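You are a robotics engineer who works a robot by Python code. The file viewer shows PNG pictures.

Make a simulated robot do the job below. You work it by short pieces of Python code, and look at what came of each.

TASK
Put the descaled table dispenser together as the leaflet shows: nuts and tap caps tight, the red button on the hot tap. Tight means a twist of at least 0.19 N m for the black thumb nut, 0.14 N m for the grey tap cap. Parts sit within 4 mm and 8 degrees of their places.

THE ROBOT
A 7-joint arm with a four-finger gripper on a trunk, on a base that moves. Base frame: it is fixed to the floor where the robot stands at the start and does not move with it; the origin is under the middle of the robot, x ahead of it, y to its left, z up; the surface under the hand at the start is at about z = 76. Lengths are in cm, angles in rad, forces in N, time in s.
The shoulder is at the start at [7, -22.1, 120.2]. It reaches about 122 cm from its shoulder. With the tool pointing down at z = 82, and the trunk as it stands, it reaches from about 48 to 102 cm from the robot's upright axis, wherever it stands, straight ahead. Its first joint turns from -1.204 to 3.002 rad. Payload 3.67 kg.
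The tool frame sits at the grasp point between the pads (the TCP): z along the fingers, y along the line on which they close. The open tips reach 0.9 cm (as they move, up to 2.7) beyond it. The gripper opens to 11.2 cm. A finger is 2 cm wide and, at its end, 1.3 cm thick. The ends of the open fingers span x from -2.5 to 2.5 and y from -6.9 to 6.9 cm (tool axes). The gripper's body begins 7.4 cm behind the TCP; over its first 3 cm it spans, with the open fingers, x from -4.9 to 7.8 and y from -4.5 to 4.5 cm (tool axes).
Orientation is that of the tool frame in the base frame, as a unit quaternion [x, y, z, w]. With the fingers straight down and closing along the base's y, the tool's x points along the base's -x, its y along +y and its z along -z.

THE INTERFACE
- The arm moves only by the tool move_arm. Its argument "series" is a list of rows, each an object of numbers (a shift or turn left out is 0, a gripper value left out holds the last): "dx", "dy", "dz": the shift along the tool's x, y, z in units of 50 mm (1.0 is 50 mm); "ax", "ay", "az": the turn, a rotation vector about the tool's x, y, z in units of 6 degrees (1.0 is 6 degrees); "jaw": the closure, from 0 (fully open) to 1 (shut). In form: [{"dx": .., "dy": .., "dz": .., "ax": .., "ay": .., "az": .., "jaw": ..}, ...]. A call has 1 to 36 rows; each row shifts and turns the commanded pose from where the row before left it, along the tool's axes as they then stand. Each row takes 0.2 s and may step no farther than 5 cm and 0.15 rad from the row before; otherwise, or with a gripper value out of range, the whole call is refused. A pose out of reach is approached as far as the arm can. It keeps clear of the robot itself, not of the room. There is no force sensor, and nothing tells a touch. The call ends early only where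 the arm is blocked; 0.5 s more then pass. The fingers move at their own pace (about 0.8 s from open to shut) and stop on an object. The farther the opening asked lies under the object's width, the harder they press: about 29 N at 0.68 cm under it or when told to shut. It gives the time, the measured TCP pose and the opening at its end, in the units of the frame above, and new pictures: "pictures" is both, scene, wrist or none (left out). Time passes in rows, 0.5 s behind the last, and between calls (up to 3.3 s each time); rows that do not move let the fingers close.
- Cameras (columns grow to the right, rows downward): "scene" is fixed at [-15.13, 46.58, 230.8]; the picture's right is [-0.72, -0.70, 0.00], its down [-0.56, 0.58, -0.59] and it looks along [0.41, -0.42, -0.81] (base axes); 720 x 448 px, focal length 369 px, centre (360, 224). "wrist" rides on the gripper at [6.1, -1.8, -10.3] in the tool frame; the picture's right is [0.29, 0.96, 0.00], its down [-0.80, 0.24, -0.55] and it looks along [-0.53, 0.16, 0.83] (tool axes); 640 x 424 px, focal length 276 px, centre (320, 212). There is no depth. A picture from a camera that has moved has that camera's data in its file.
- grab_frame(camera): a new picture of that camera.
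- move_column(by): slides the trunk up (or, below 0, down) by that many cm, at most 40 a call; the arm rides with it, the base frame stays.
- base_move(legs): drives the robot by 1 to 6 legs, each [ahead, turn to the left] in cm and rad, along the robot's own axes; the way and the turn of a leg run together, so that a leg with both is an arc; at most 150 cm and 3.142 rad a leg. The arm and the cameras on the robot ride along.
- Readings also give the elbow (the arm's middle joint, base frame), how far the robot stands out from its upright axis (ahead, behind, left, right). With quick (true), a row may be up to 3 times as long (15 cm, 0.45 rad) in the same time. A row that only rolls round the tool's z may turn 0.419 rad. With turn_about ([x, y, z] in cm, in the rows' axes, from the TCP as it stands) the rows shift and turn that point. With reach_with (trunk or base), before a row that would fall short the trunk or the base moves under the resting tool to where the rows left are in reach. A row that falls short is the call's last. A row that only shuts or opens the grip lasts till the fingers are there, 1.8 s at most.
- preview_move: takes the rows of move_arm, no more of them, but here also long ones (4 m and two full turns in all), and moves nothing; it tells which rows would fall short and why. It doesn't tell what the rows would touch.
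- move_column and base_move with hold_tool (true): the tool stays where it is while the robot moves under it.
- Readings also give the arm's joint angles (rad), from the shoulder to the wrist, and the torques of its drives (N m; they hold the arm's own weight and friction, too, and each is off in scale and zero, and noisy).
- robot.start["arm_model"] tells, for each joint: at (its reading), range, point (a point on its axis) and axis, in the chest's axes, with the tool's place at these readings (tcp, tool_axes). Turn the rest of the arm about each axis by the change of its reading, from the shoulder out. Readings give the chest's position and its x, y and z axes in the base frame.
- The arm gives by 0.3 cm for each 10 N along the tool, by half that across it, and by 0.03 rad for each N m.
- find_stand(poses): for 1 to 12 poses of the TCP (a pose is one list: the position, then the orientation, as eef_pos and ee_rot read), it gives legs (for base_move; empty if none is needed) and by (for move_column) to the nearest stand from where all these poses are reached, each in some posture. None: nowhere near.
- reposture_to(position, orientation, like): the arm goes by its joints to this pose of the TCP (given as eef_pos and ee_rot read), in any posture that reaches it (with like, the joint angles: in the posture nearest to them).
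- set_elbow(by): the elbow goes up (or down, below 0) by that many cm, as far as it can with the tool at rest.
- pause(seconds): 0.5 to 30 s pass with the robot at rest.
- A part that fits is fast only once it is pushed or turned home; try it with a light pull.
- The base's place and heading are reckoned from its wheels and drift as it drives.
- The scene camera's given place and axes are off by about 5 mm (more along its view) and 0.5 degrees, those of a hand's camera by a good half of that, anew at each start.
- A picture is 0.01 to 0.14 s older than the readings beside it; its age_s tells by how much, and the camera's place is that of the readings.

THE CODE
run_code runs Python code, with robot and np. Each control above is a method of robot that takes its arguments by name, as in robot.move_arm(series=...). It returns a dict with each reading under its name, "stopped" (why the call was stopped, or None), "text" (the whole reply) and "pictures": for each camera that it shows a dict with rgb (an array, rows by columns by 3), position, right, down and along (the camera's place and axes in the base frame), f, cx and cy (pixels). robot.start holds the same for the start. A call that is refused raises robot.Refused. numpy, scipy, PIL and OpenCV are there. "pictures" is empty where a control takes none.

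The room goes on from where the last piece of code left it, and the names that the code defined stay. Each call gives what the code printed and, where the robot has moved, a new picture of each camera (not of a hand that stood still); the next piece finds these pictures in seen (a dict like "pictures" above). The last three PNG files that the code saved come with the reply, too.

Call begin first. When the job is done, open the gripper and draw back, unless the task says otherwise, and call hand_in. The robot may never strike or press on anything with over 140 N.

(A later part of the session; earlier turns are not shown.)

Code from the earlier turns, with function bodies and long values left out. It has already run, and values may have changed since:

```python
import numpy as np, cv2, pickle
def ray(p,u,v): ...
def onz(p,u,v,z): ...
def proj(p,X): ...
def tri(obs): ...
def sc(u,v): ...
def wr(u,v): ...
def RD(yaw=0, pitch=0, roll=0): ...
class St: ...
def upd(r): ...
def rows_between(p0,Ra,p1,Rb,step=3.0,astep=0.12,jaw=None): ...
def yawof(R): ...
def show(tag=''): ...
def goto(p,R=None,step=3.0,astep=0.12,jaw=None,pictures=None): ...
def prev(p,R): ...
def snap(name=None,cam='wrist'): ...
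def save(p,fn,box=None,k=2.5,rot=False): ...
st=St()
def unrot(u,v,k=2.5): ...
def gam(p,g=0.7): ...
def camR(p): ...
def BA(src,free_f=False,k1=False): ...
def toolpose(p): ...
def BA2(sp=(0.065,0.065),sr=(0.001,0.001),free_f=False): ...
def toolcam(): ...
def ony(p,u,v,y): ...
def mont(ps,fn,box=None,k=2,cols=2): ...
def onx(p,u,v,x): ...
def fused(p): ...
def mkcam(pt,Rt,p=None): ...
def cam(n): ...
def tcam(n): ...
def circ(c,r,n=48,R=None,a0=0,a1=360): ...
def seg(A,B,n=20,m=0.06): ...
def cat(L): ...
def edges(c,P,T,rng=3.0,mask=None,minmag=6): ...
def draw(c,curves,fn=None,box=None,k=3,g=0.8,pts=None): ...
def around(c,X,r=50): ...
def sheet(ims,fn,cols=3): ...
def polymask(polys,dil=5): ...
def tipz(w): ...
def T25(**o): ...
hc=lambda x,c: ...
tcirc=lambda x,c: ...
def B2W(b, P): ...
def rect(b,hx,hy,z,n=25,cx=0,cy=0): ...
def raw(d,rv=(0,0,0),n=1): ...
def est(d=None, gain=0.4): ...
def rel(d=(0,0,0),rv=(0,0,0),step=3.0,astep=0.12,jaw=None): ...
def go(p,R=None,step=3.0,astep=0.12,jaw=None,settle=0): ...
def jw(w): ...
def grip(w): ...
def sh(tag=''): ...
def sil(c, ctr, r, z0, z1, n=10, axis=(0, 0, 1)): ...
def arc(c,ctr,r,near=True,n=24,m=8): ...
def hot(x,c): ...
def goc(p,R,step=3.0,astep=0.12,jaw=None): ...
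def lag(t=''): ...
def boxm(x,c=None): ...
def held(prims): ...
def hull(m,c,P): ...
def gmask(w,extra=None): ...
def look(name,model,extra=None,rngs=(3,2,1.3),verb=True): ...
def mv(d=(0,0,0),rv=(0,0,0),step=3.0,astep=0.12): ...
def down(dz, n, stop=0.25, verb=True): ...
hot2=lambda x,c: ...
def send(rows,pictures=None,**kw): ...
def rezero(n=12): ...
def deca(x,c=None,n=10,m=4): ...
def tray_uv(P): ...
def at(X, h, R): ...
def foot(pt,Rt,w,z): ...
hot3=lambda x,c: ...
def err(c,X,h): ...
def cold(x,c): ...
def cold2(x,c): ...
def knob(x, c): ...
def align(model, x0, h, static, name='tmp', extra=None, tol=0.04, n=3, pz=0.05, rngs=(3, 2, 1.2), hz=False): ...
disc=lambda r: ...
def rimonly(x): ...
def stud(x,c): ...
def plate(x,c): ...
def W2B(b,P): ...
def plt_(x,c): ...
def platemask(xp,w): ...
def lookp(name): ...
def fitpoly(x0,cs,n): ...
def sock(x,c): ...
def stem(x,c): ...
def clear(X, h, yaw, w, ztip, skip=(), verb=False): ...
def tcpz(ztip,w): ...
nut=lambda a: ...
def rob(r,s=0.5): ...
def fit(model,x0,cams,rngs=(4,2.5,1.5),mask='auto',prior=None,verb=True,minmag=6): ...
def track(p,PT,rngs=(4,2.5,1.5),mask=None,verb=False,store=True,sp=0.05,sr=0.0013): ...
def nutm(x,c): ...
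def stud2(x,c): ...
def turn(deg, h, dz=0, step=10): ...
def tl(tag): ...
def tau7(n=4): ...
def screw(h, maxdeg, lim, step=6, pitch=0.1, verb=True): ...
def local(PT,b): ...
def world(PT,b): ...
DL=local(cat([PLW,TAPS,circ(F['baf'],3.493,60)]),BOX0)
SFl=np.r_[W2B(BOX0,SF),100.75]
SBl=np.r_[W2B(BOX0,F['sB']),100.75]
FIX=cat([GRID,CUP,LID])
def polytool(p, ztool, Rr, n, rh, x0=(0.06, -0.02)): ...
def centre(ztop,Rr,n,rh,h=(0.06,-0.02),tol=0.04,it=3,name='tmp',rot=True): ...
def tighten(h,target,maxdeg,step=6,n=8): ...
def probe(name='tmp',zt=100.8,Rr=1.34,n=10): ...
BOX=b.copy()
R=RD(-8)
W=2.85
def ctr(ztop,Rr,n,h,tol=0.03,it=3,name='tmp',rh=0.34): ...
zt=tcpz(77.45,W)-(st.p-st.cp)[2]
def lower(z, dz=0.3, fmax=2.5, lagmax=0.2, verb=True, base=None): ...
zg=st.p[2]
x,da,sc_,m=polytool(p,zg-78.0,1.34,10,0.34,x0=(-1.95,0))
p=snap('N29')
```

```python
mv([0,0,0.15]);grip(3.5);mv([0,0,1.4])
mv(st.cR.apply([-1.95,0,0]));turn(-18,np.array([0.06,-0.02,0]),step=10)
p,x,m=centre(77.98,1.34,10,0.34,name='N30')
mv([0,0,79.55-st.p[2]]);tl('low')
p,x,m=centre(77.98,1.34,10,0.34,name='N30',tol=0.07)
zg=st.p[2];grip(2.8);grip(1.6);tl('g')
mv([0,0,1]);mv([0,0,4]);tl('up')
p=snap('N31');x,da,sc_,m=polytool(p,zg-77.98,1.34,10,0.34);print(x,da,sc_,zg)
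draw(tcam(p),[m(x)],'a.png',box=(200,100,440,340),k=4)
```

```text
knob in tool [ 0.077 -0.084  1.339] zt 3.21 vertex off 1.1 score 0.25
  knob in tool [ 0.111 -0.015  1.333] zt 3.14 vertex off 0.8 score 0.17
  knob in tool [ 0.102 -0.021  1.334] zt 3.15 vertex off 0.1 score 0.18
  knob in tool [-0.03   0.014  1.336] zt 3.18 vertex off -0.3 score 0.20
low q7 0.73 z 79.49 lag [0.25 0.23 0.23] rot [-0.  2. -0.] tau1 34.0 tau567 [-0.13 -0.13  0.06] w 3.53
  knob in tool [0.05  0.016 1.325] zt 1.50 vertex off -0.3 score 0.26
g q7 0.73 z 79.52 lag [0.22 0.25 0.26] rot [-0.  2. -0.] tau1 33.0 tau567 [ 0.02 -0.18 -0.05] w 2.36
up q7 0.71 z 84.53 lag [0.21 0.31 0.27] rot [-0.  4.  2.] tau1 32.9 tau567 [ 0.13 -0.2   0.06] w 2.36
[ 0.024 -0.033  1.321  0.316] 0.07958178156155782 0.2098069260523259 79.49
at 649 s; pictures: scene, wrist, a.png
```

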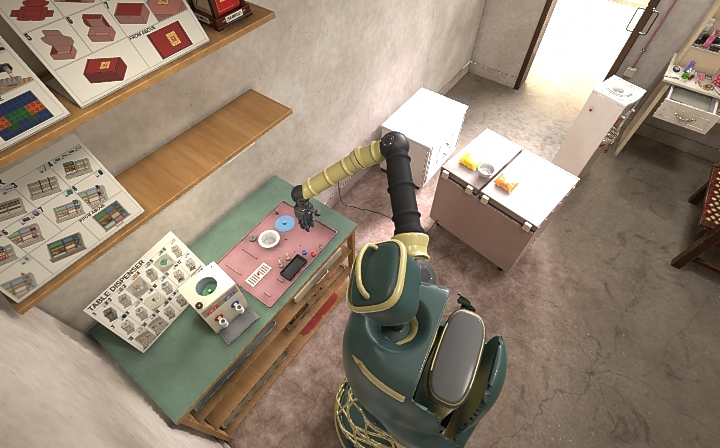

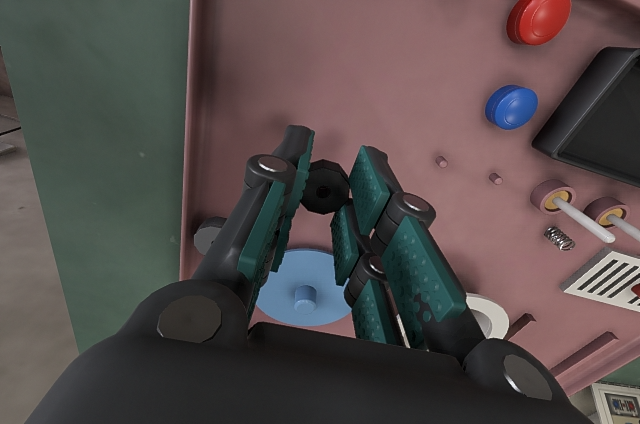

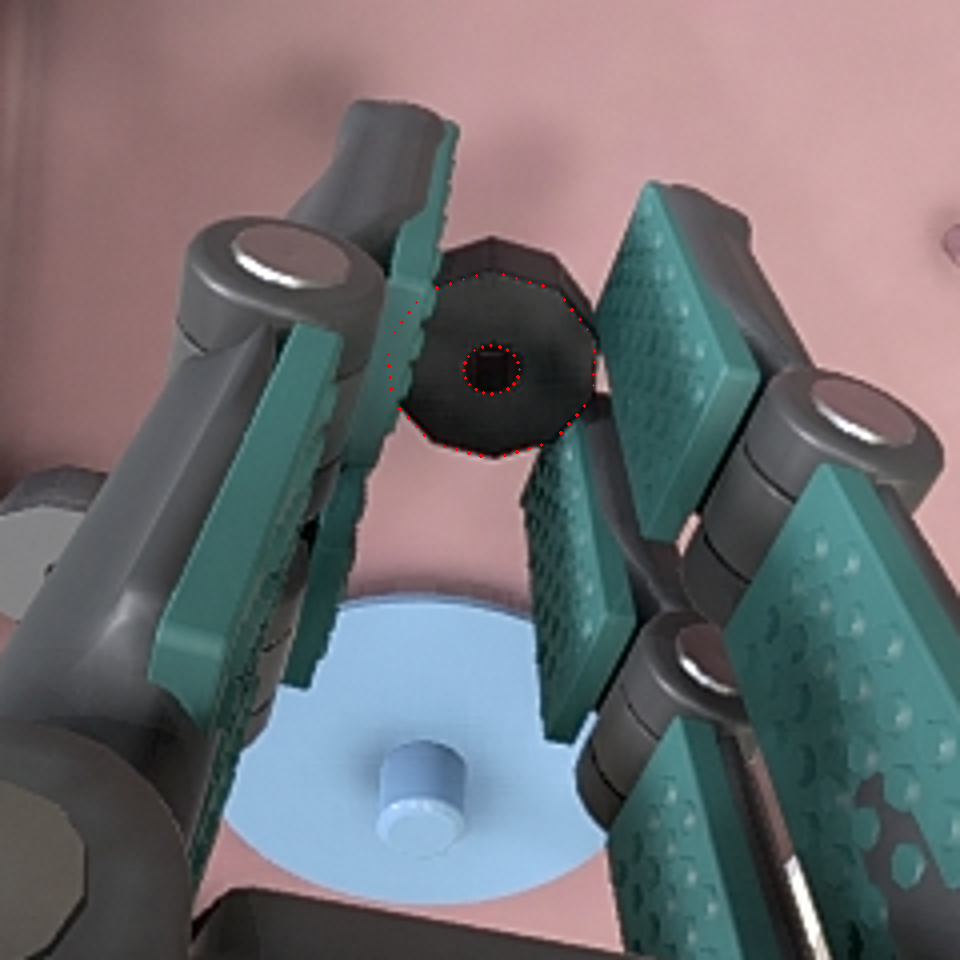

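```python
print(SBl,SFl)
SB=B2W(BOX,[[SBl[0],SBl[1],100.75]]);print(SB)
hN=np.array([0.06,-0.02,3.0])
goc(np.array([76,-5,100.]),RD(8));goc(np.array([76,12,108.]),RD(8));goc(np.array([80.5,33,108.]),RD(8))
c=look('N32',FIX)
b=fit(lambda x,c: world(DL,x),BOX,[c],rngs=(6,4,2,1.2));print(b)
xs=fit(stud2,B2W(b,[[SBl[0],SBl[1],100.75]]),[c],prior=np.array([1,1,.03]),rngs=(3,2,1.2));print(B2W(b,[[SBl[0],SBl[1],100.75]]))
draw(c,[world(DL,b),FIX,stud2(xs,c)],'a.png',box=(0,0,640,424),k=1.6)
```

```text
[  5.594  -6.586 100.75 ] [ -5.604   6.61  100.75 ]
[ 80.234  36.023 100.75 ]
track d [-0.031 -0.014  0.053] [-0.9   -0.017 -1.931] n 189 med 0.13
 actual-cmd [0.217 0.246 0.226] [-3.133 -2.333  0.394]
fit [74.382 42.471  0.039] n 142 med 0.17 inl 0.93
[74.382 42.471  0.039]
fit [ 80.23   36.109 100.75 ] n 0 med nan inl nan
[ 80.23   36.109 100.75 ]
at 655 s; pictures: scene, wrist, a.png
```

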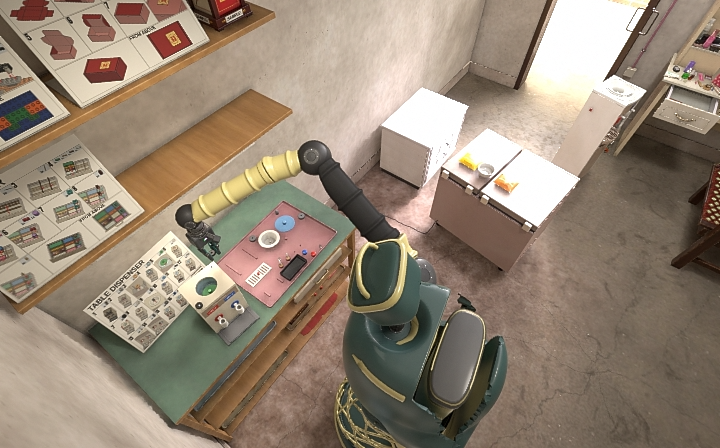

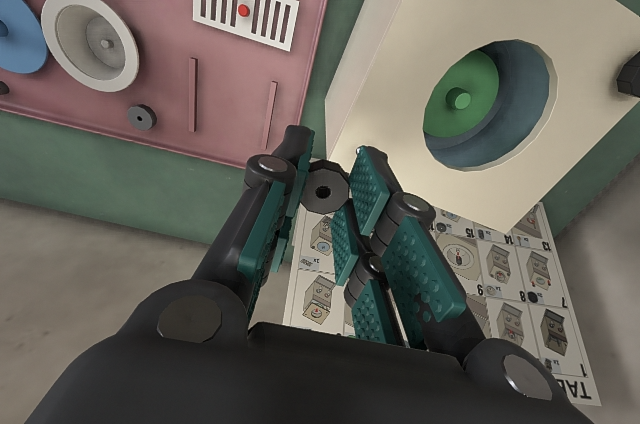

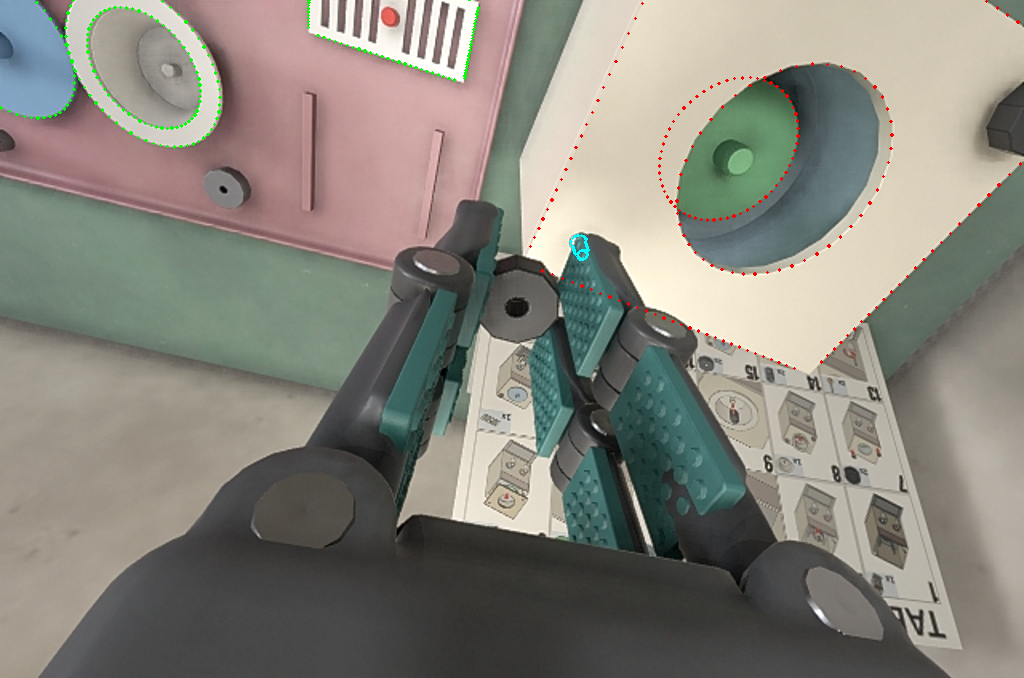

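```python
def rel_target(name,Xl,model=None,extra=None,verb=True):
    # dispenser pose from the picture (arm pose from the joints); returns cam, box and the local point in the world
    c=look(name,FIX,extra,verb=False)
    b=fit(lambda x,c: world(DL,x),BOX,[c],rngs=(6,4,2,1.2),mask=gmask(c['w'],extra),verb=verb)
    return c,b,B2W(b,[list(Xl)])
NUTH=np.array([[0.06+1.4*np.cos(a),-0.02+1.4*np.sin(a),z] for a in np.linspace(0,6.28,12) for z in(1.5,3.05)])
L=[]
for i,P in enumerate([(82.3,36.2,105.2),(81.0,36.0,107.5)]):
    goc(np.array(P),RD(8))
    c,b,X=rel_target('N3%d'%(3+i),SBl,extra=NUTH)
    xs=fit(stud2,X,[c],prior=np.array([1,1,.02]),rngs=(3,2,1.2),mask=gmask(c['w'],NUTH));print(X,W2B(b,xs));L.append(W2B(b,xs))
    draw(c,[world(DL,b),stud2(xs,c)],'ab'[i]+'.png',box=(240,60,440,220),k=4)
```

```text
fit [74.357 42.419  0.037] n 115 med 0.25 inl 0.87
fit [ 80.25   35.994 100.751] n 44 med 0.28 inl 0.84
[ 80.187  36.041 100.75 ] [ 5.655 -6.636]
fit [74.381 42.461  0.036] n 137 med 0.24 inl 0.94
fit [ 80.207  36.078 100.75 ] n 44 med 0.52 inl 0.55
[ 80.208  36.081 100.75 ] [ 5.592 -6.589]
at 657 s; pictures: scene, wrist, a.png, b.png
```

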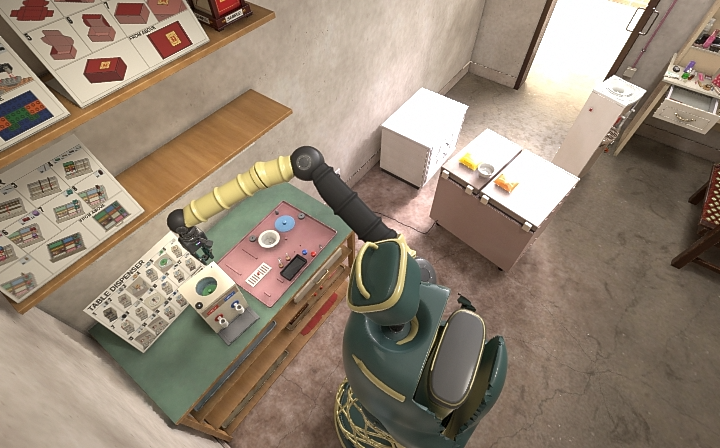

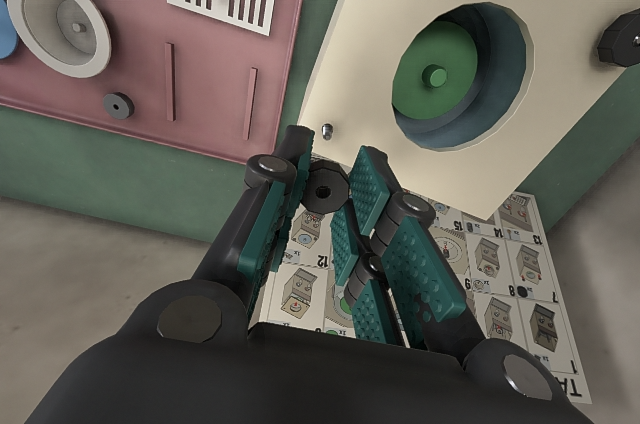

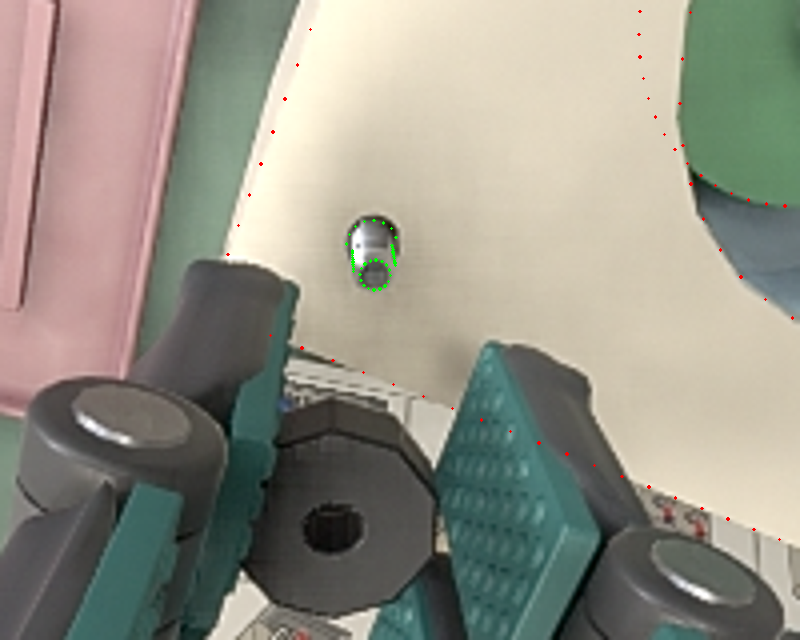

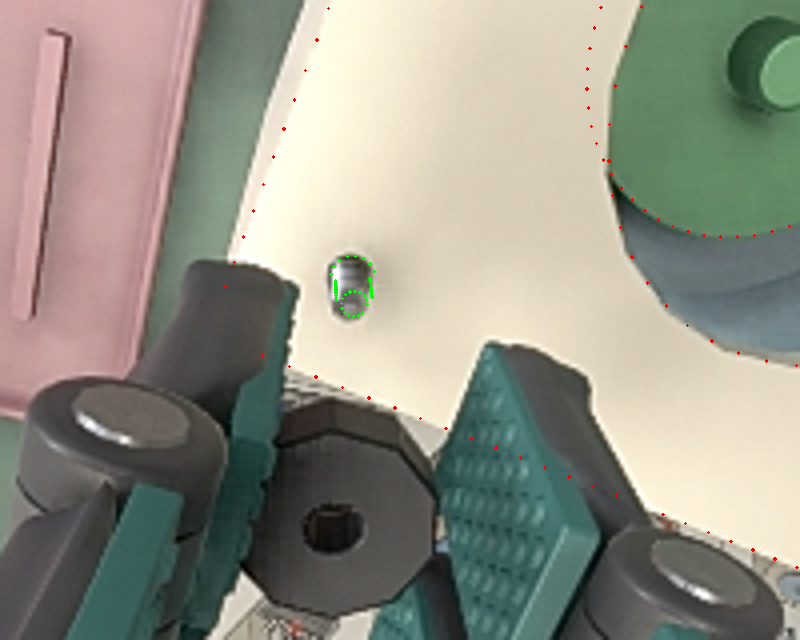

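```python
SBl=np.array([5.635,-6.625,100.75])
def over(Xl,h,name='tmp',extra=None,tol=0.035,n=4,gain=0.8):
    for i in range(n+1):
        c,b,X=rel_target(name,Xl,extra=extra,verb=False)
        e=X-(c['pt']+c['Rt'].apply(h));print('  box',b,'inl %.2f'%st.inl,'target-held',e,'tilt',c['Rt'].apply([0,0,1])[:2])
        if np.abs(e[:2]).max()<tol or i==n: break
        mv([e[0]*gain,e[1]*gain,0])
    return c,b,e
goc(np.array([79.95,35.8,105.]),RD(8));mv([0,0,-1.0])
c,b,e=over(SBl,hN,'N35',NUTH);tl('a')
if np.abs(e[:2]).max()<0.07:
    r=lower(102.3,dz=0.12);tl('b')
p=snap('N36');save(gam(p),'a.png',box=(200,100,440,340),k=4)
```

```text
box [74.354 42.456  0.046] inl 0.89 target-held [ 0.12   0.076 -0.463] tilt [ 0.004 -0.003]
  box [74.367 42.455  0.046] inl 0.87 target-held [ 0.085  0.076 -0.425] tilt [ 0.003 -0.003]
  box [74.406 42.478  0.043] inl 0.90 target-held [-0.052  0.    -0.462] tilt [ 0.001 -0.004]
  box [74.406 42.478  0.043] inl 0.91 target-held [-0.037 -0.016 -0.455] tilt [ 0.001 -0.004]
  box [74.405 42.475  0.043] inl 0.90 target-held [-0.04  -0.018 -0.448] tilt [ 0.001 -0.004]
a q7 1.01 z 104.15 lag [0.39 0.21 0.15] rot [-4. -0.  2.] tau1 48.9 tau567 [ 0.06 -0.1   0.09] w 2.36
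CONTACT 104.09/0.21/0.0 104.07/0.31/0.5 103.79/0.15/-1.0 103.67/0.15/-0.7 103.51/0.11/-0.3 103.51/0.23/2.2 103.50/0.34/4.6 lag [0.367 0.131 0.34 ]
b q7 1.01 z 103.50 lag [0.37 0.13 0.34] rot [-2. -0.  2.] tau1 44.7 tau567 [-0.06  0.01  0.03] w 2.36
at 664 s; pictures: scene, wrist, a.png
```

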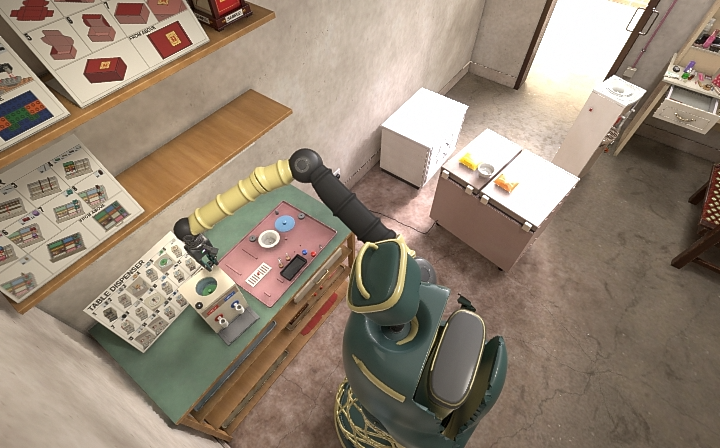

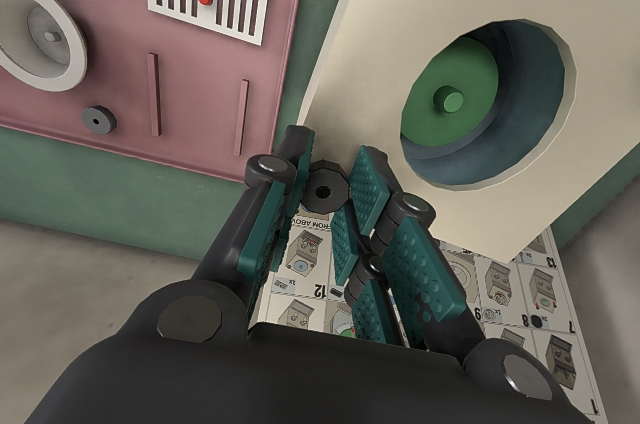

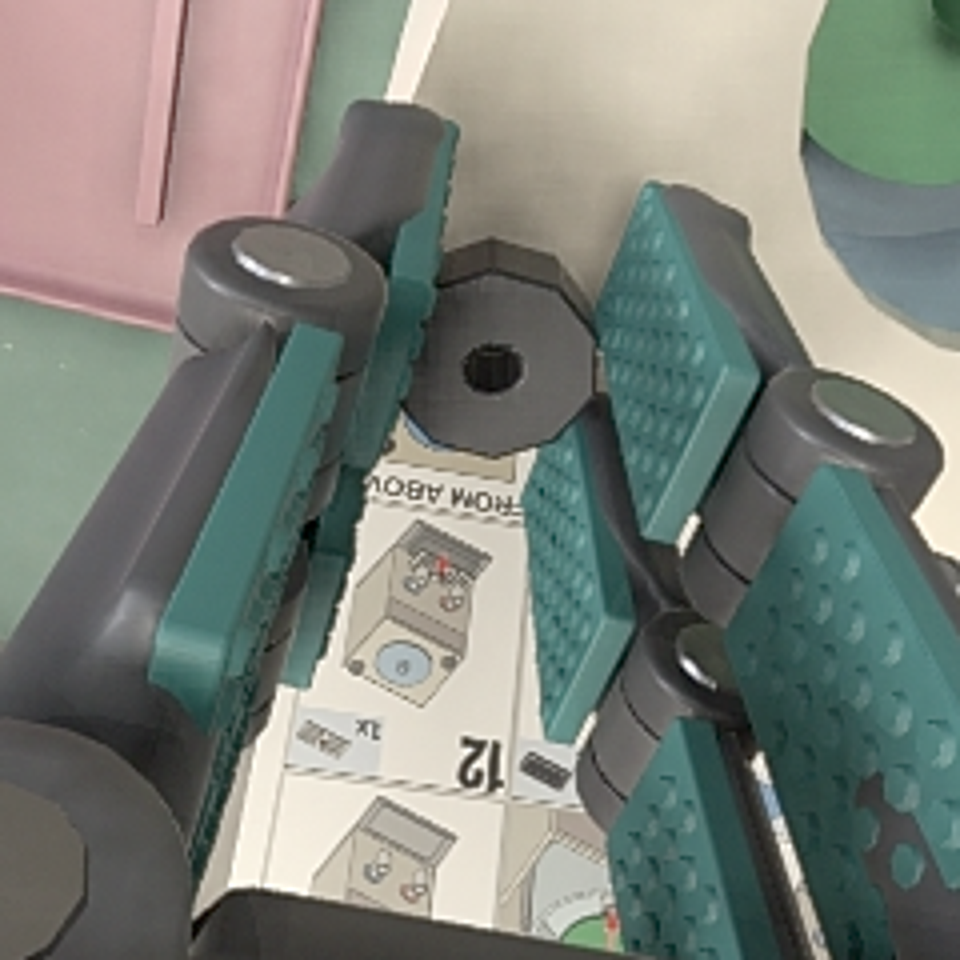

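```python
mv([0,0,0.1]);tl('ease')
c,b,e=over(SBl,hN,'N36',NUTH,n=0)
base=st.base;print(base)
c0=st.cp.copy()
for d in [(-0.08,0),(-0.08,0.08),(0,0.1),(0.08,0.08),(0.08,0),(0.08,-0.08),(0,-0.1),(-0.08,-0.08),(-0.16,0)]:
    goc(c0+[d[0],d[1],-0.05],st.cR);l=st.p-st.cp
    print(d,'z %.2f'%st.p[2],'lag',l,'f %.1f'%(base-st.tau[0]))
    if l[2]<0.2 and base-st.tau[0]<1.2: print('slid');break
```

```text
ease q7 1.01 z 103.49 lag [0.36 0.12 0.23] rot [-2. -0.  2.] tau1 47.5 tau567 [-0.22  0.06  0.13] w 2.36
  box [74.388 42.435  0.044] inl 0.88 target-held [-0.004 -0.005  0.17 ] tilt [ 0.001 -0.003]
49.32
(-0.08, 0) z 103.27 lag [0.287 0.201 0.06 ] f 0.3
slid
at 665 s; pictures: scene, wrist
```

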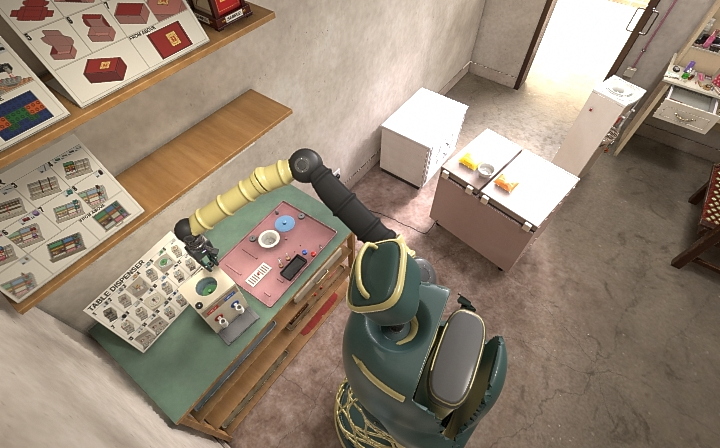

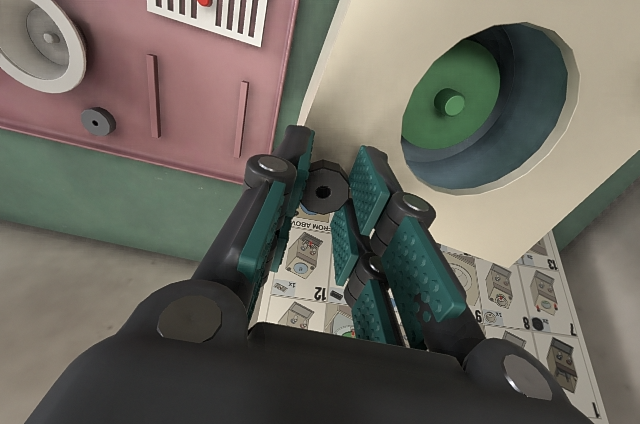

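```python
r=lower(102.0,dz=0.12,base=base,lagmax=0.28);tl('b')
p=snap('N37');save(gam(p),'a.png',box=(200,100,440,340),k=4)
```

```text
CONTACT 103.28/0.19/1.4 103.03/0.06/-0.4 102.99/0.14/0.7 102.77/0.04/0.6 102.76/0.15/0.6 102.61/0.12/1.3 102.61/0.24/2.9 lag [0.407 0.141 0.24 ]
b q7 1.02 z 102.61 lag [0.41 0.14 0.24] rot [-4. -2.  2.] tau1 45.9 tau567 [ 0.55  0.2  -0.03] w 2.36
at 669 s; pictures: scene, wrist, a.png
```

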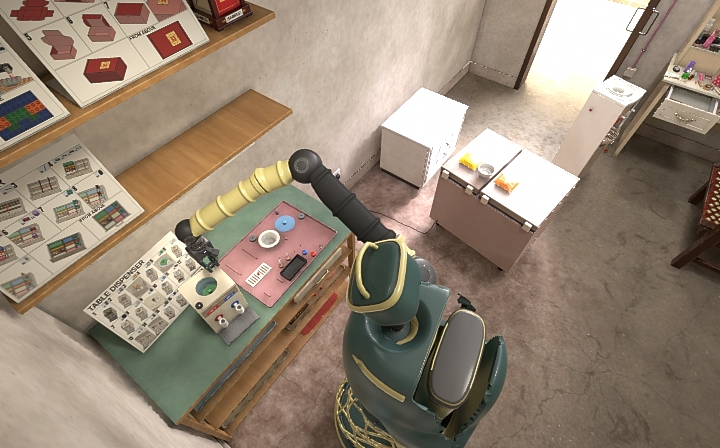

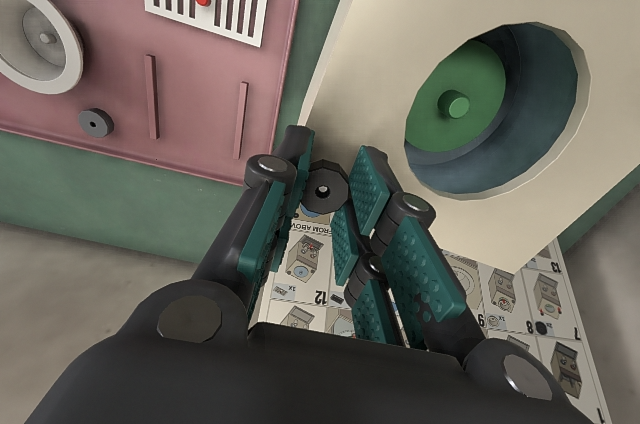

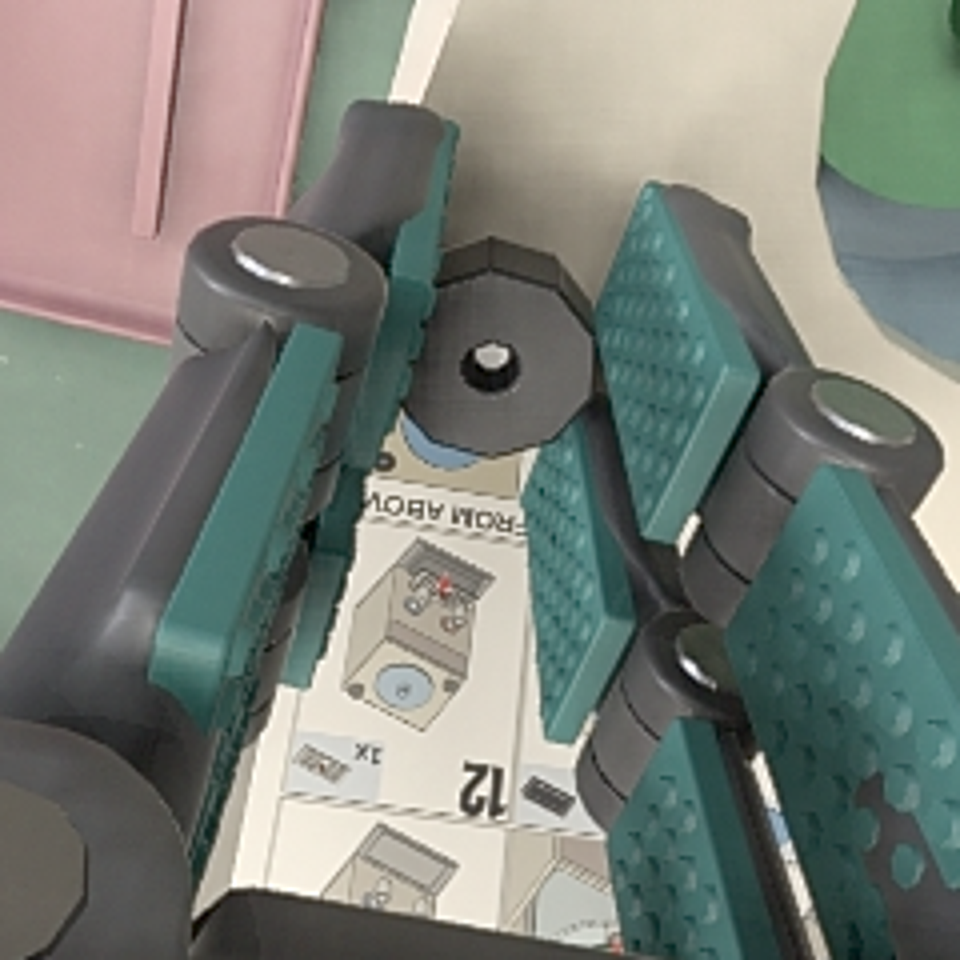

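```python
hn=np.array([0.06,-0.02,2.0])
mv([0,0,0.04])
t,ok=screw(hn,96,0.25);totB=t;tl('s1')
def regrip(ztop,back=216,wopen=3.4,Rr=1.34,n=10,rh=0.36,zt=1.55,name='tmp',wg=1.6):
    grip(wopen);turn(-back,hn,step=18)
    mv([0,0,ztop+zt-st.p[2]])
    p,x,m=centre(ztop,Rr,n,rh,name=name,tol=0.05,it=2)
    grip(wopen-0.6);grip(wg);tl('regrip');return p,x,m
p,x,m=regrip(101.08,288);
draw(tcam(p),[m(x)],'a.png',box=(200,100,440,340),k=4)
```

```text
66:-0.02/2/2.36 72:0.03/3/2.36 78:0.16/4/2.36 84:0.08/1/2.36 90:0.00/3/2.36 96:0.06/2/2.36 max 0.16
s1 q7 2.50 z 102.58 lag [0.46 0.24 0.2 ] rot [-1.  1.  2.] tau1 44.6 tau567 [ 0.73 -0.68  0.06] w 2.36
  knob in tool [0.137 0.094 1.337] zt 1.56 vertex off 0.7 score 0.15
  knob in tool [0.132 0.081 1.337] zt 1.55 vertex off 0.6 score 0.23
  knob in tool [ 0.085 -0.081  1.329] zt 1.43 vertex off 1.5 score 0.17
regrip q7 -2.21 z 102.43 lag [0.1  0.3  0.11] rot [ 2.  2. -3.] tau1 50.8 tau567 [ 0.06 -0.8   0.01] w 2.43
at 685 s; pictures: scene, wrist, a.png
```

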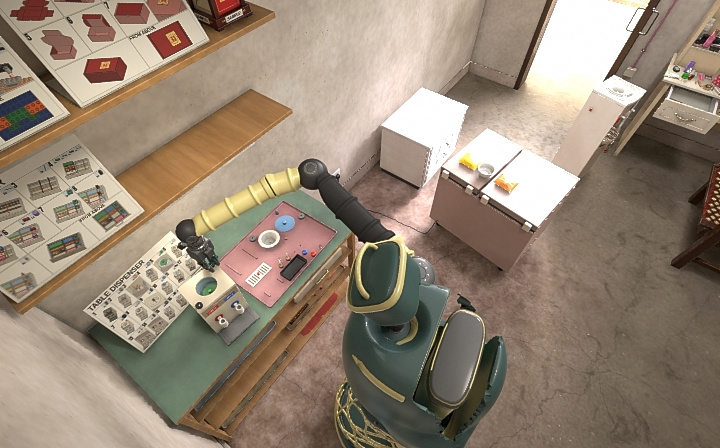

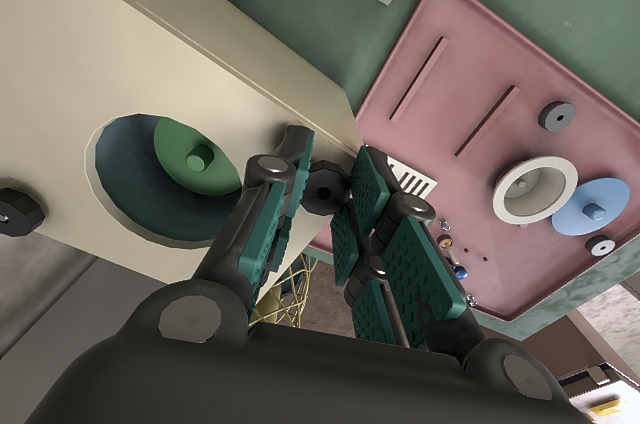

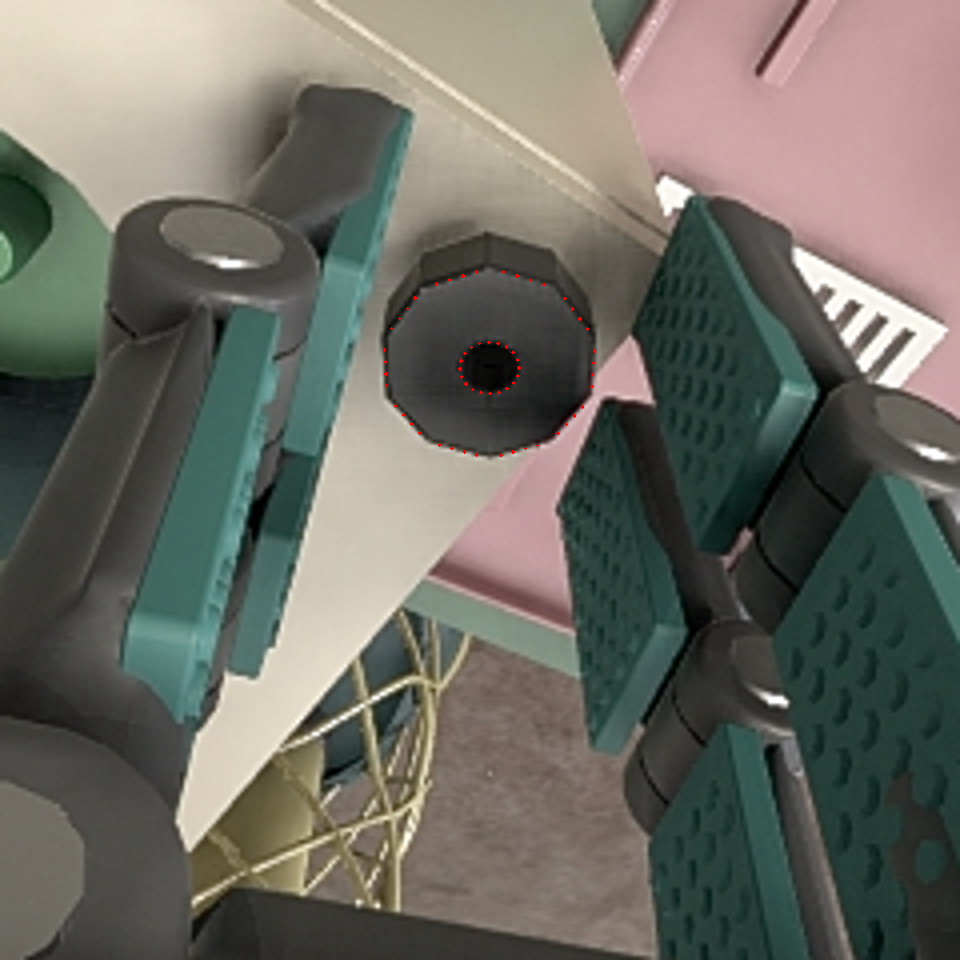

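```python
def voff(ztop,Rr=1.34,n=10,rh=0.36,name='tmp'):
    p=snap(name);z=fused(p)[0][2]-ztop
    x,da,sc_,m=polytool(p,z,Rr,n,rh);return da,x,sc_
def stroke(ztop,maxdeg,pitch=0.1,Rr=1.34,n=10,rh=0.36,chunk=12,lim=0.2):
    # turn in chunks; stop where the knob no longer follows the pads
    d0,_,_=voff(ztop,Rr,n,rh);t=0;log=[];per=360/n
    while t<maxdeg-1e-6 and st.q[6]<2.6:
        turn(chunk,hn,dz=-pitch*chunk/360,step=6);t+=chunk;v=st.tau[6]
        d,x,s_=voff(ztop,Rr,n,rh);sl=-((d-d0+per/2)%per-per/2)
        log.append('%d:%.2f/%.0f'%(t,v,sl))
        if abs(sl)>6: print(' '.join(log));return t,True
    print(' '.join(log));return t,False
t,ok=stroke(101.05,252);totB+=t;tl('s');print(totB,ok)
if not ok:
    regrip(101.03,252);t,ok=stroke(101.0,252);totB+=t;tl('s');print(totB,ok)
p=snap('N38');save(gam(p),'a.png',box=(200,100,440,340),k=4)
```

```text
12:0.14/1 24:-0.02/1 36:-0.04/1 48:-0.06/2 60:0.10/-3 72:0.05/-1 84:0.03/1 96:0.02/2 108:-0.01/2 120:0.00/2 132:-0.08/2 144:-0.05/3 156:0.03/2 168:0.01/3 180:0.14/2 192:-0.05/2 204:-0.01/2 216:-0.11/2 228:-0.16/2 240:0.01/1 252:0.01/2
s q7 1.97 z 102.39 lag [0.19 0.25 0.14] rot [ 4. -2.  3.] tau1 51.0 tau567 [-0.64 -0.74  0.01] w 2.43
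348 False
  knob in tool [ 0.039 -0.064  1.333] zt 1.50 vertex off 1.3 score 0.22
regrip q7 -2.21 z 102.57 lag [0.13 0.26 0.29] rot [-0.  2.  3.] tau1 49.0 tau567 [-0.04 -0.52  0.01] w 2.44
12:0.03/4 24:0.06/4 36:-0.07/4 48:-0.01/4 60:-0.02/3 72:0.04/4 84:-0.01/5 96:0.05/4 108:0.03/3 120:-0.01/3 132:-0.04/3 144:-0.03/4 156:0.07/4 168:-0.03/5 180:0.08/4 192:0.05/4 204:0.01/4 216:-0.09/4 228:0.01/5 240:0.03/4 252:0.04/4
s q7 1.97 z 102.58 lag [0.25 0.22 0.37] rot [0. 0. 1.] tau1 51.5 tau567 [-0.76 -0.21  0.04] w 2.4
600 False
at 724 s; pictures: scene, wrist, a.png
```

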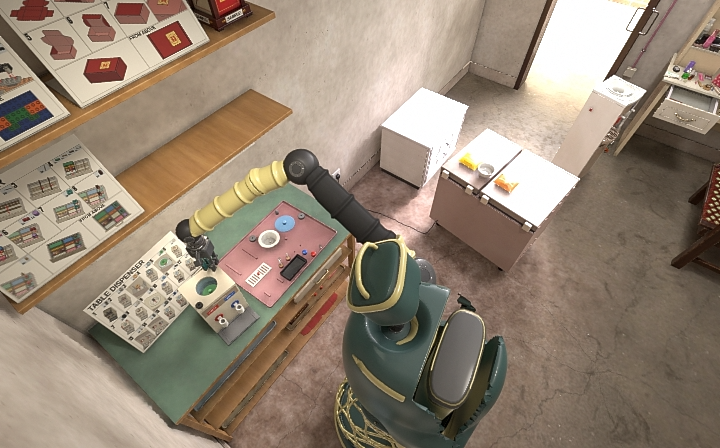

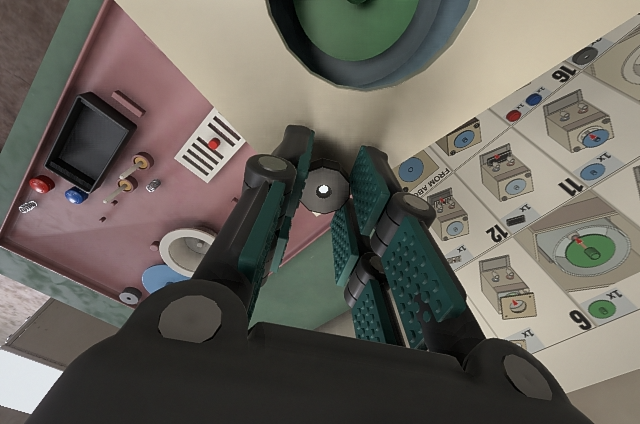

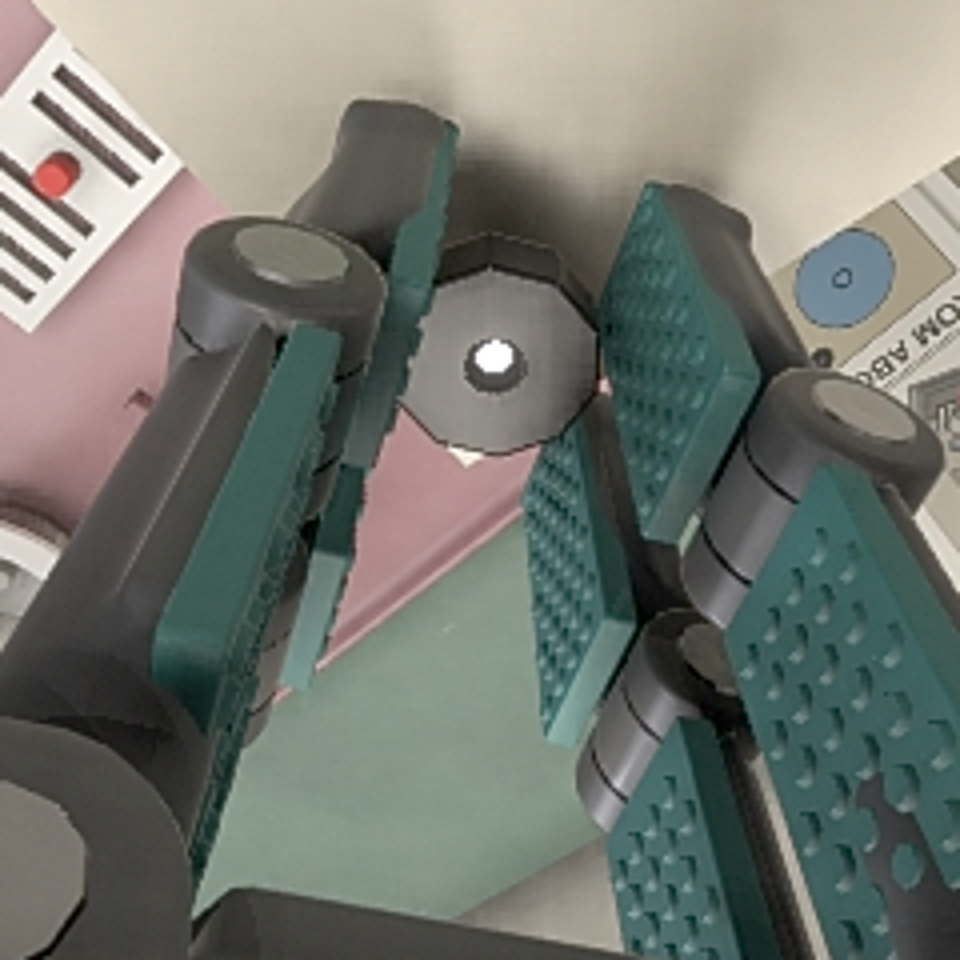

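```python
def depth(name):
    p=snap(name);return p
tl('0')
for i in range(3):
    mv([0,0,0.08]);tl('up')
p=snap('N39');save(gam(p),'a.png',box=(280,150,370,240),k=8)
for i in range(4):
    mv([0,0,-0.08]);tl('down')
p=snap('N40');save(gam(p),'b.png',box=(280,150,370,240),k=8)
```

```text
0 q7 1.97 z 102.58 lag [0.25 0.22 0.37] rot [0. 0. 1.] tau1 51.5 tau567 [-0.76 -0.21  0.04] w 2.4
up q7 1.97 z 102.58 lag [0.25 0.22 0.29] rot [0. 0. 1.] tau1 54.5 tau567 [-0.81 -0.36  0.05] w 2.4
up q7 1.97 z 102.58 lag [0.25 0.22 0.21] rot [0. 0. 1.] tau1 52.5 tau567 [-0.84 -0.14 -0.07] w 2.4
up q7 1.97 z 102.58 lag [0.25 0.22 0.13] rot [1. 2. 1.] tau1 55.7 tau567 [-0.98 -0.16  0.12] w 2.4
down q7 1.98 z 102.58 lag [0.25 0.22 0.21] rot [1. 2. 1.] tau1 53.4 tau567 [-1.19 -0.16  0.04] w 2.4
down q7 1.98 z 102.58 lag [0.25 0.22 0.29] rot [1. 2. 1.] tau1 52.6 tau567 [-0.77 -0.17  0.06] w 2.4
down q7 1.98 z 102.58 lag [0.25 0.22 0.37] rot [1. 2. 1.] tau1 51.4 tau567 [-0.7  -0.13 -0.02] w 2.4
down q7 1.98 z 102.58 lag [0.25 0.22 0.45] rot [1. 2. 1.] tau1 50.1 tau567 [-0.76 -0.08 -0.03] w 2.4
at 727 s; pictures: scene, wrist, a.png, b.png
```

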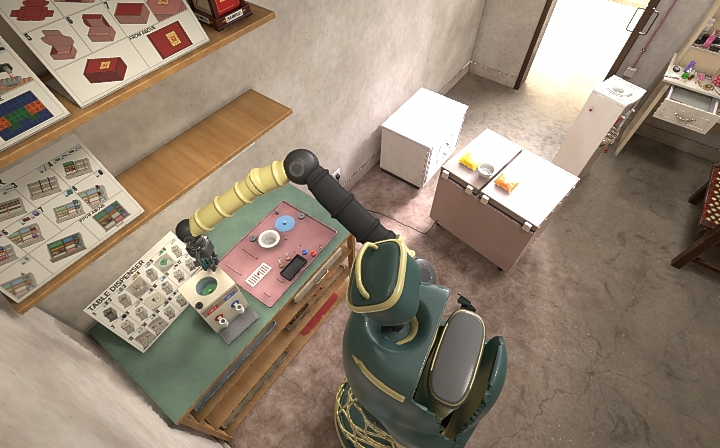

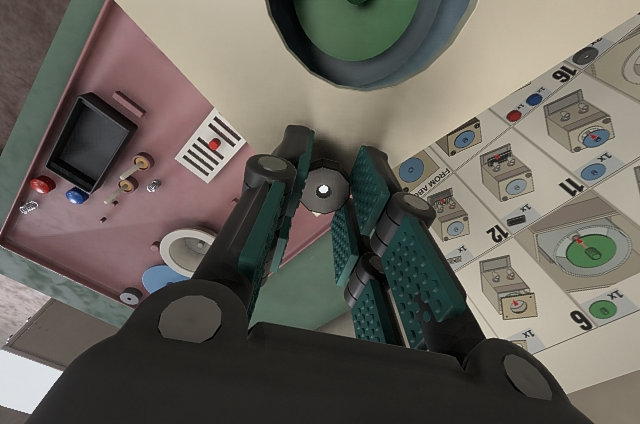

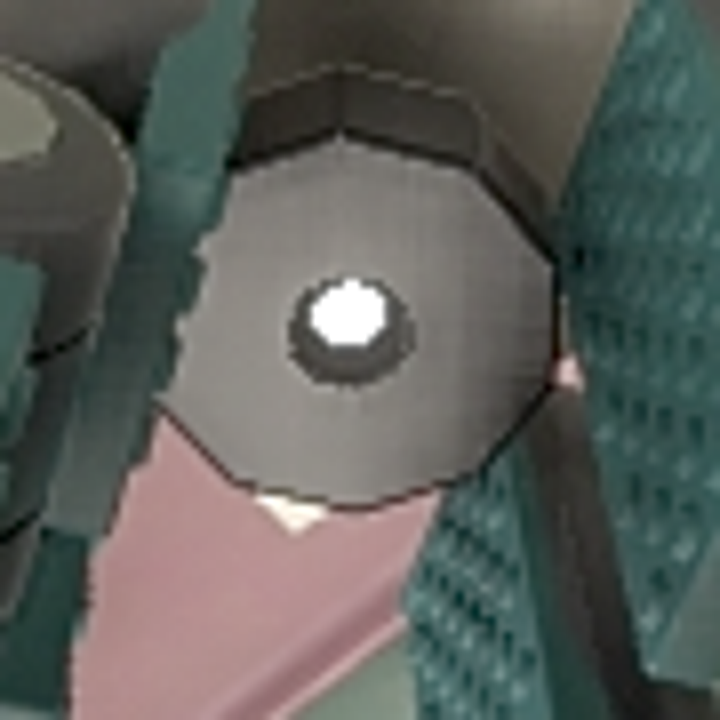

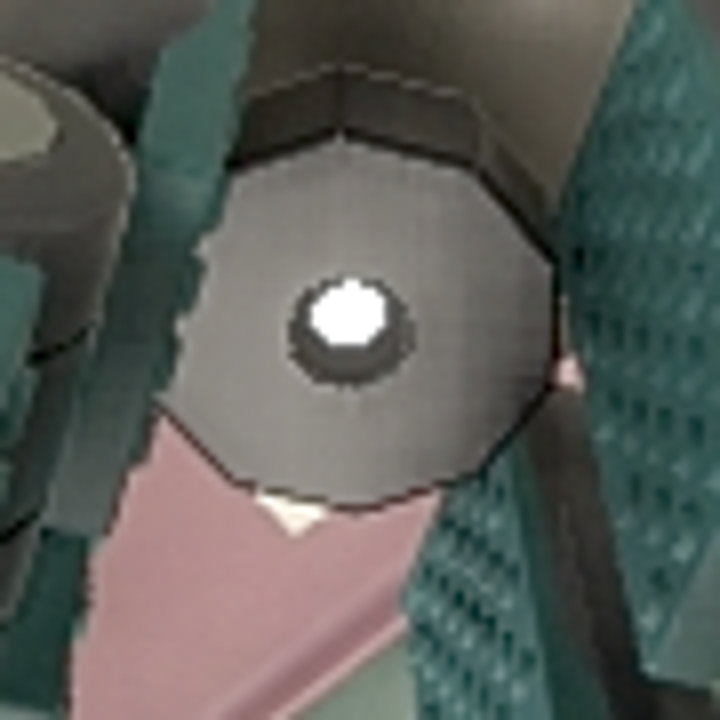

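```python
mv([0,0,0.12])
ok=False
for k in range(3):
    ztop=max(100.8,101.13-0.1*totB/360)
    regrip(ztop,252,zt=1.55);t,ok=stroke(ztop,252);totB+=t;tl('s');print(totB,ok)
    if ok: break
p=snap('N41');save(gam(p),'a.png',box=(280,150,370,240),k=8)
```

```text
knob in tool [ 0.027 -0.13   1.333] zt 1.59 vertex off -1.7 score 0.25
  knob in tool [ 0.047 -0.065  1.332] zt 1.54 vertex off -0.9 score 0.32
regrip q7 -2.21 z 102.53 lag [0.28 0.18 0.38] rot [ 0. -2. -3.] tau1 49.1 tau567 [-0.15 -0.21  0.04] w 2.4
12:-0.03/3 24:0.03/3 36:-0.04/3 48:0.06/3 60:0.07/2 72:0.01/2 84:-0.01/-5 96:0.03/4 108:0.08/2 120:-0.02/2 132:0.07/3 144:-0.07/4 156:0.07/4 168:-0.08/4 180:-0.01/4 192:0.01/3 204:0.03/3 216:-0.01/2 228:0.05/3 240:0.09/3 252:-0.01/3
s q7 1.98 z 102.57 lag [0.14 0.15 0.49] rot [3. 1. 1.] tau1 49.2 tau567 [-0.18  0.33 -0.01] w 2.4
852 False
  knob in tool [ 0.051 -0.073  1.331] zt 1.52 vertex off -0.8 score 0.28
regrip q7 -2.21 z 102.45 lag [0.22 0.15 0.45] rot [ 0. -2.  3.] tau1 48.6 tau567 [-0.2   0.11  0.01] w 2.48
12:0.10/2 24:0.02/3 36:0.08/3 48:-0.04/3 60:-0.07/0 72:0.05/2 84:0.09/3 96:-0.04/4 108:-0.05/2 120:0.03/2 132:0.03/3 144:0.00/4 156:-0.07/3 168:-0.01/4 180:-0.01/3 192:-0.13/4 204:0.00/3 216:0.03/2 228:-0.11/4 240:0.05/3 252:0.02/3
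s q7 1.99 z 102.36 lag [0.2  0.1  0.43] rot [ 4.  3. -2.] tau1 52.5 tau567 [-0.7   0.01  0.02] w 2.41
1104 False
  knob in tool [ 0.043 -0.105  1.331] zt 1.57 vertex off -0.4 score 0.29
  knob in tool [ 0.093 -0.077  1.323] zt 1.49 vertex off -0.3 score 0.33
  knob in tool [ 0.108 -0.022  1.323] zt 1.52 vertex off 0.3 score 0.32
regrip q7 -2.21 z 102.30 lag [0.42 0.07 0.38] rot [-3.  4. -1.] tau1 49.7 tau567 [0.37 0.09 0.  ] w 2.37
12:0.04/2 24:0.01/2 36:0.16/1 48:-0.04/2 60:-0.07/2 72:0.05/2 84:0.03/3 96:0.03/2 108:-0.01/2 120:0.11/2 132:-0.07/3 144:0.03/4 156:0.10/3 168:-0.03/3 180:-0.09/3 192:0.03/2 204:0.00/2 216:0.17/2 228:0.07/3 240:-0.01/4 252:0.08/2
s q7 1.99 z 102.30 lag [0.37 0.08 0.45] rot [-3.  4. -1.] tau1 50.5 tau567 [-0.22 -0.01  0.08] w 2.37
1356 False
at 793 s; pictures: scene, wrist, a.png
```

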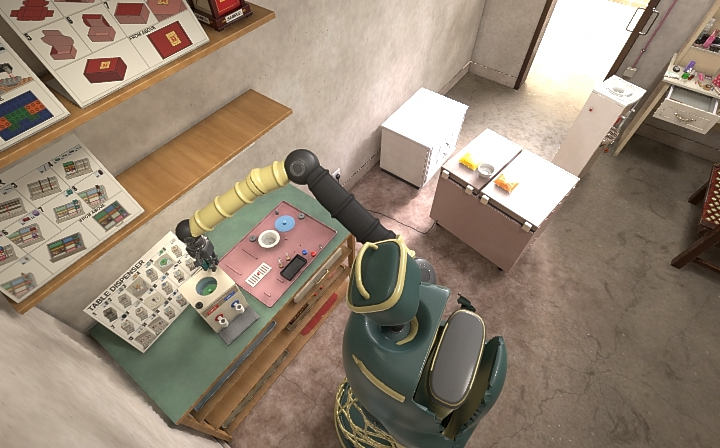

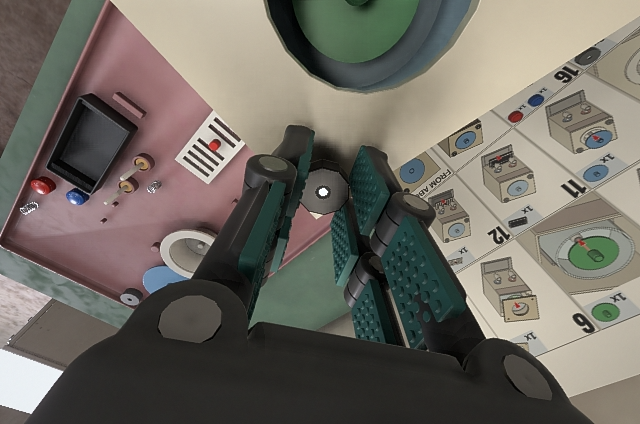

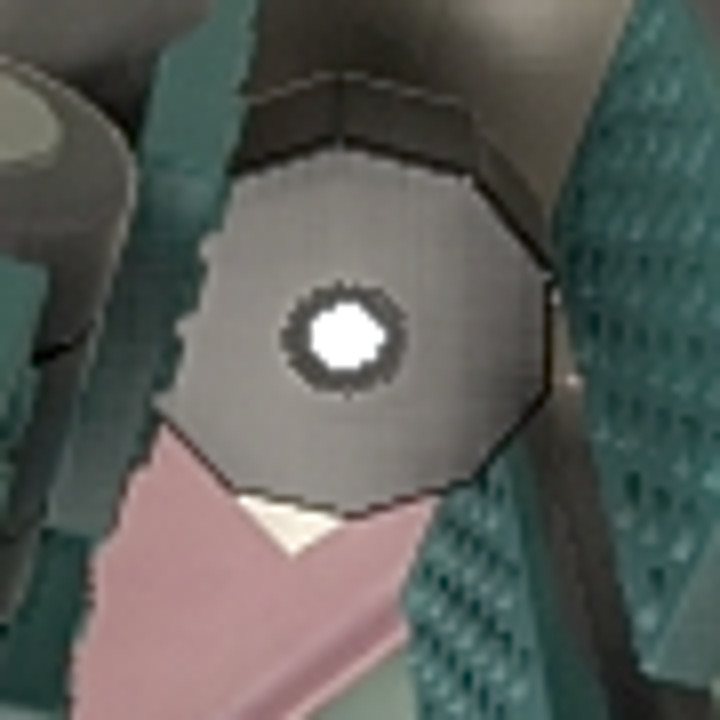

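```python
regrip(100.78,252,zt=1.55);t,ok=stroke(100.78,252,pitch=0.05);totB+=t;tl('s');print(totB,ok)
p=snap('N42');save(gam(p),'a.png',box=(280,150,370,240),k=8)
```

```text
knob in tool [ 0.026 -0.05   1.326] zt 1.56 vertex off 0.5 score 0.33
regrip q7 -2.21 z 102.40 lag [0.35 0.05 0.6 ] rot [-0. -0.  3.] tau1 50.5 tau567 [-0.28  0.01  0.2 ] w 2.38
12:0.00/3 24:0.02/3 36:-0.04/3 48:0.02/3 60:0.08/3 72:0.09/3 84:0.02/3 96:0.15/4 108:0.27/3 120:0.17/3 132:0.17/5 144:0.21/6
s q7 0.23 z 102.34 lag [ 0.31 -0.02  0.56] rot [-1.  2. 10.] tau1 51.1 tau567 [-0.46  0.67  0.21] w 2.38
1500 True
at 807 s; pictures: scene, wrist, a.png
```

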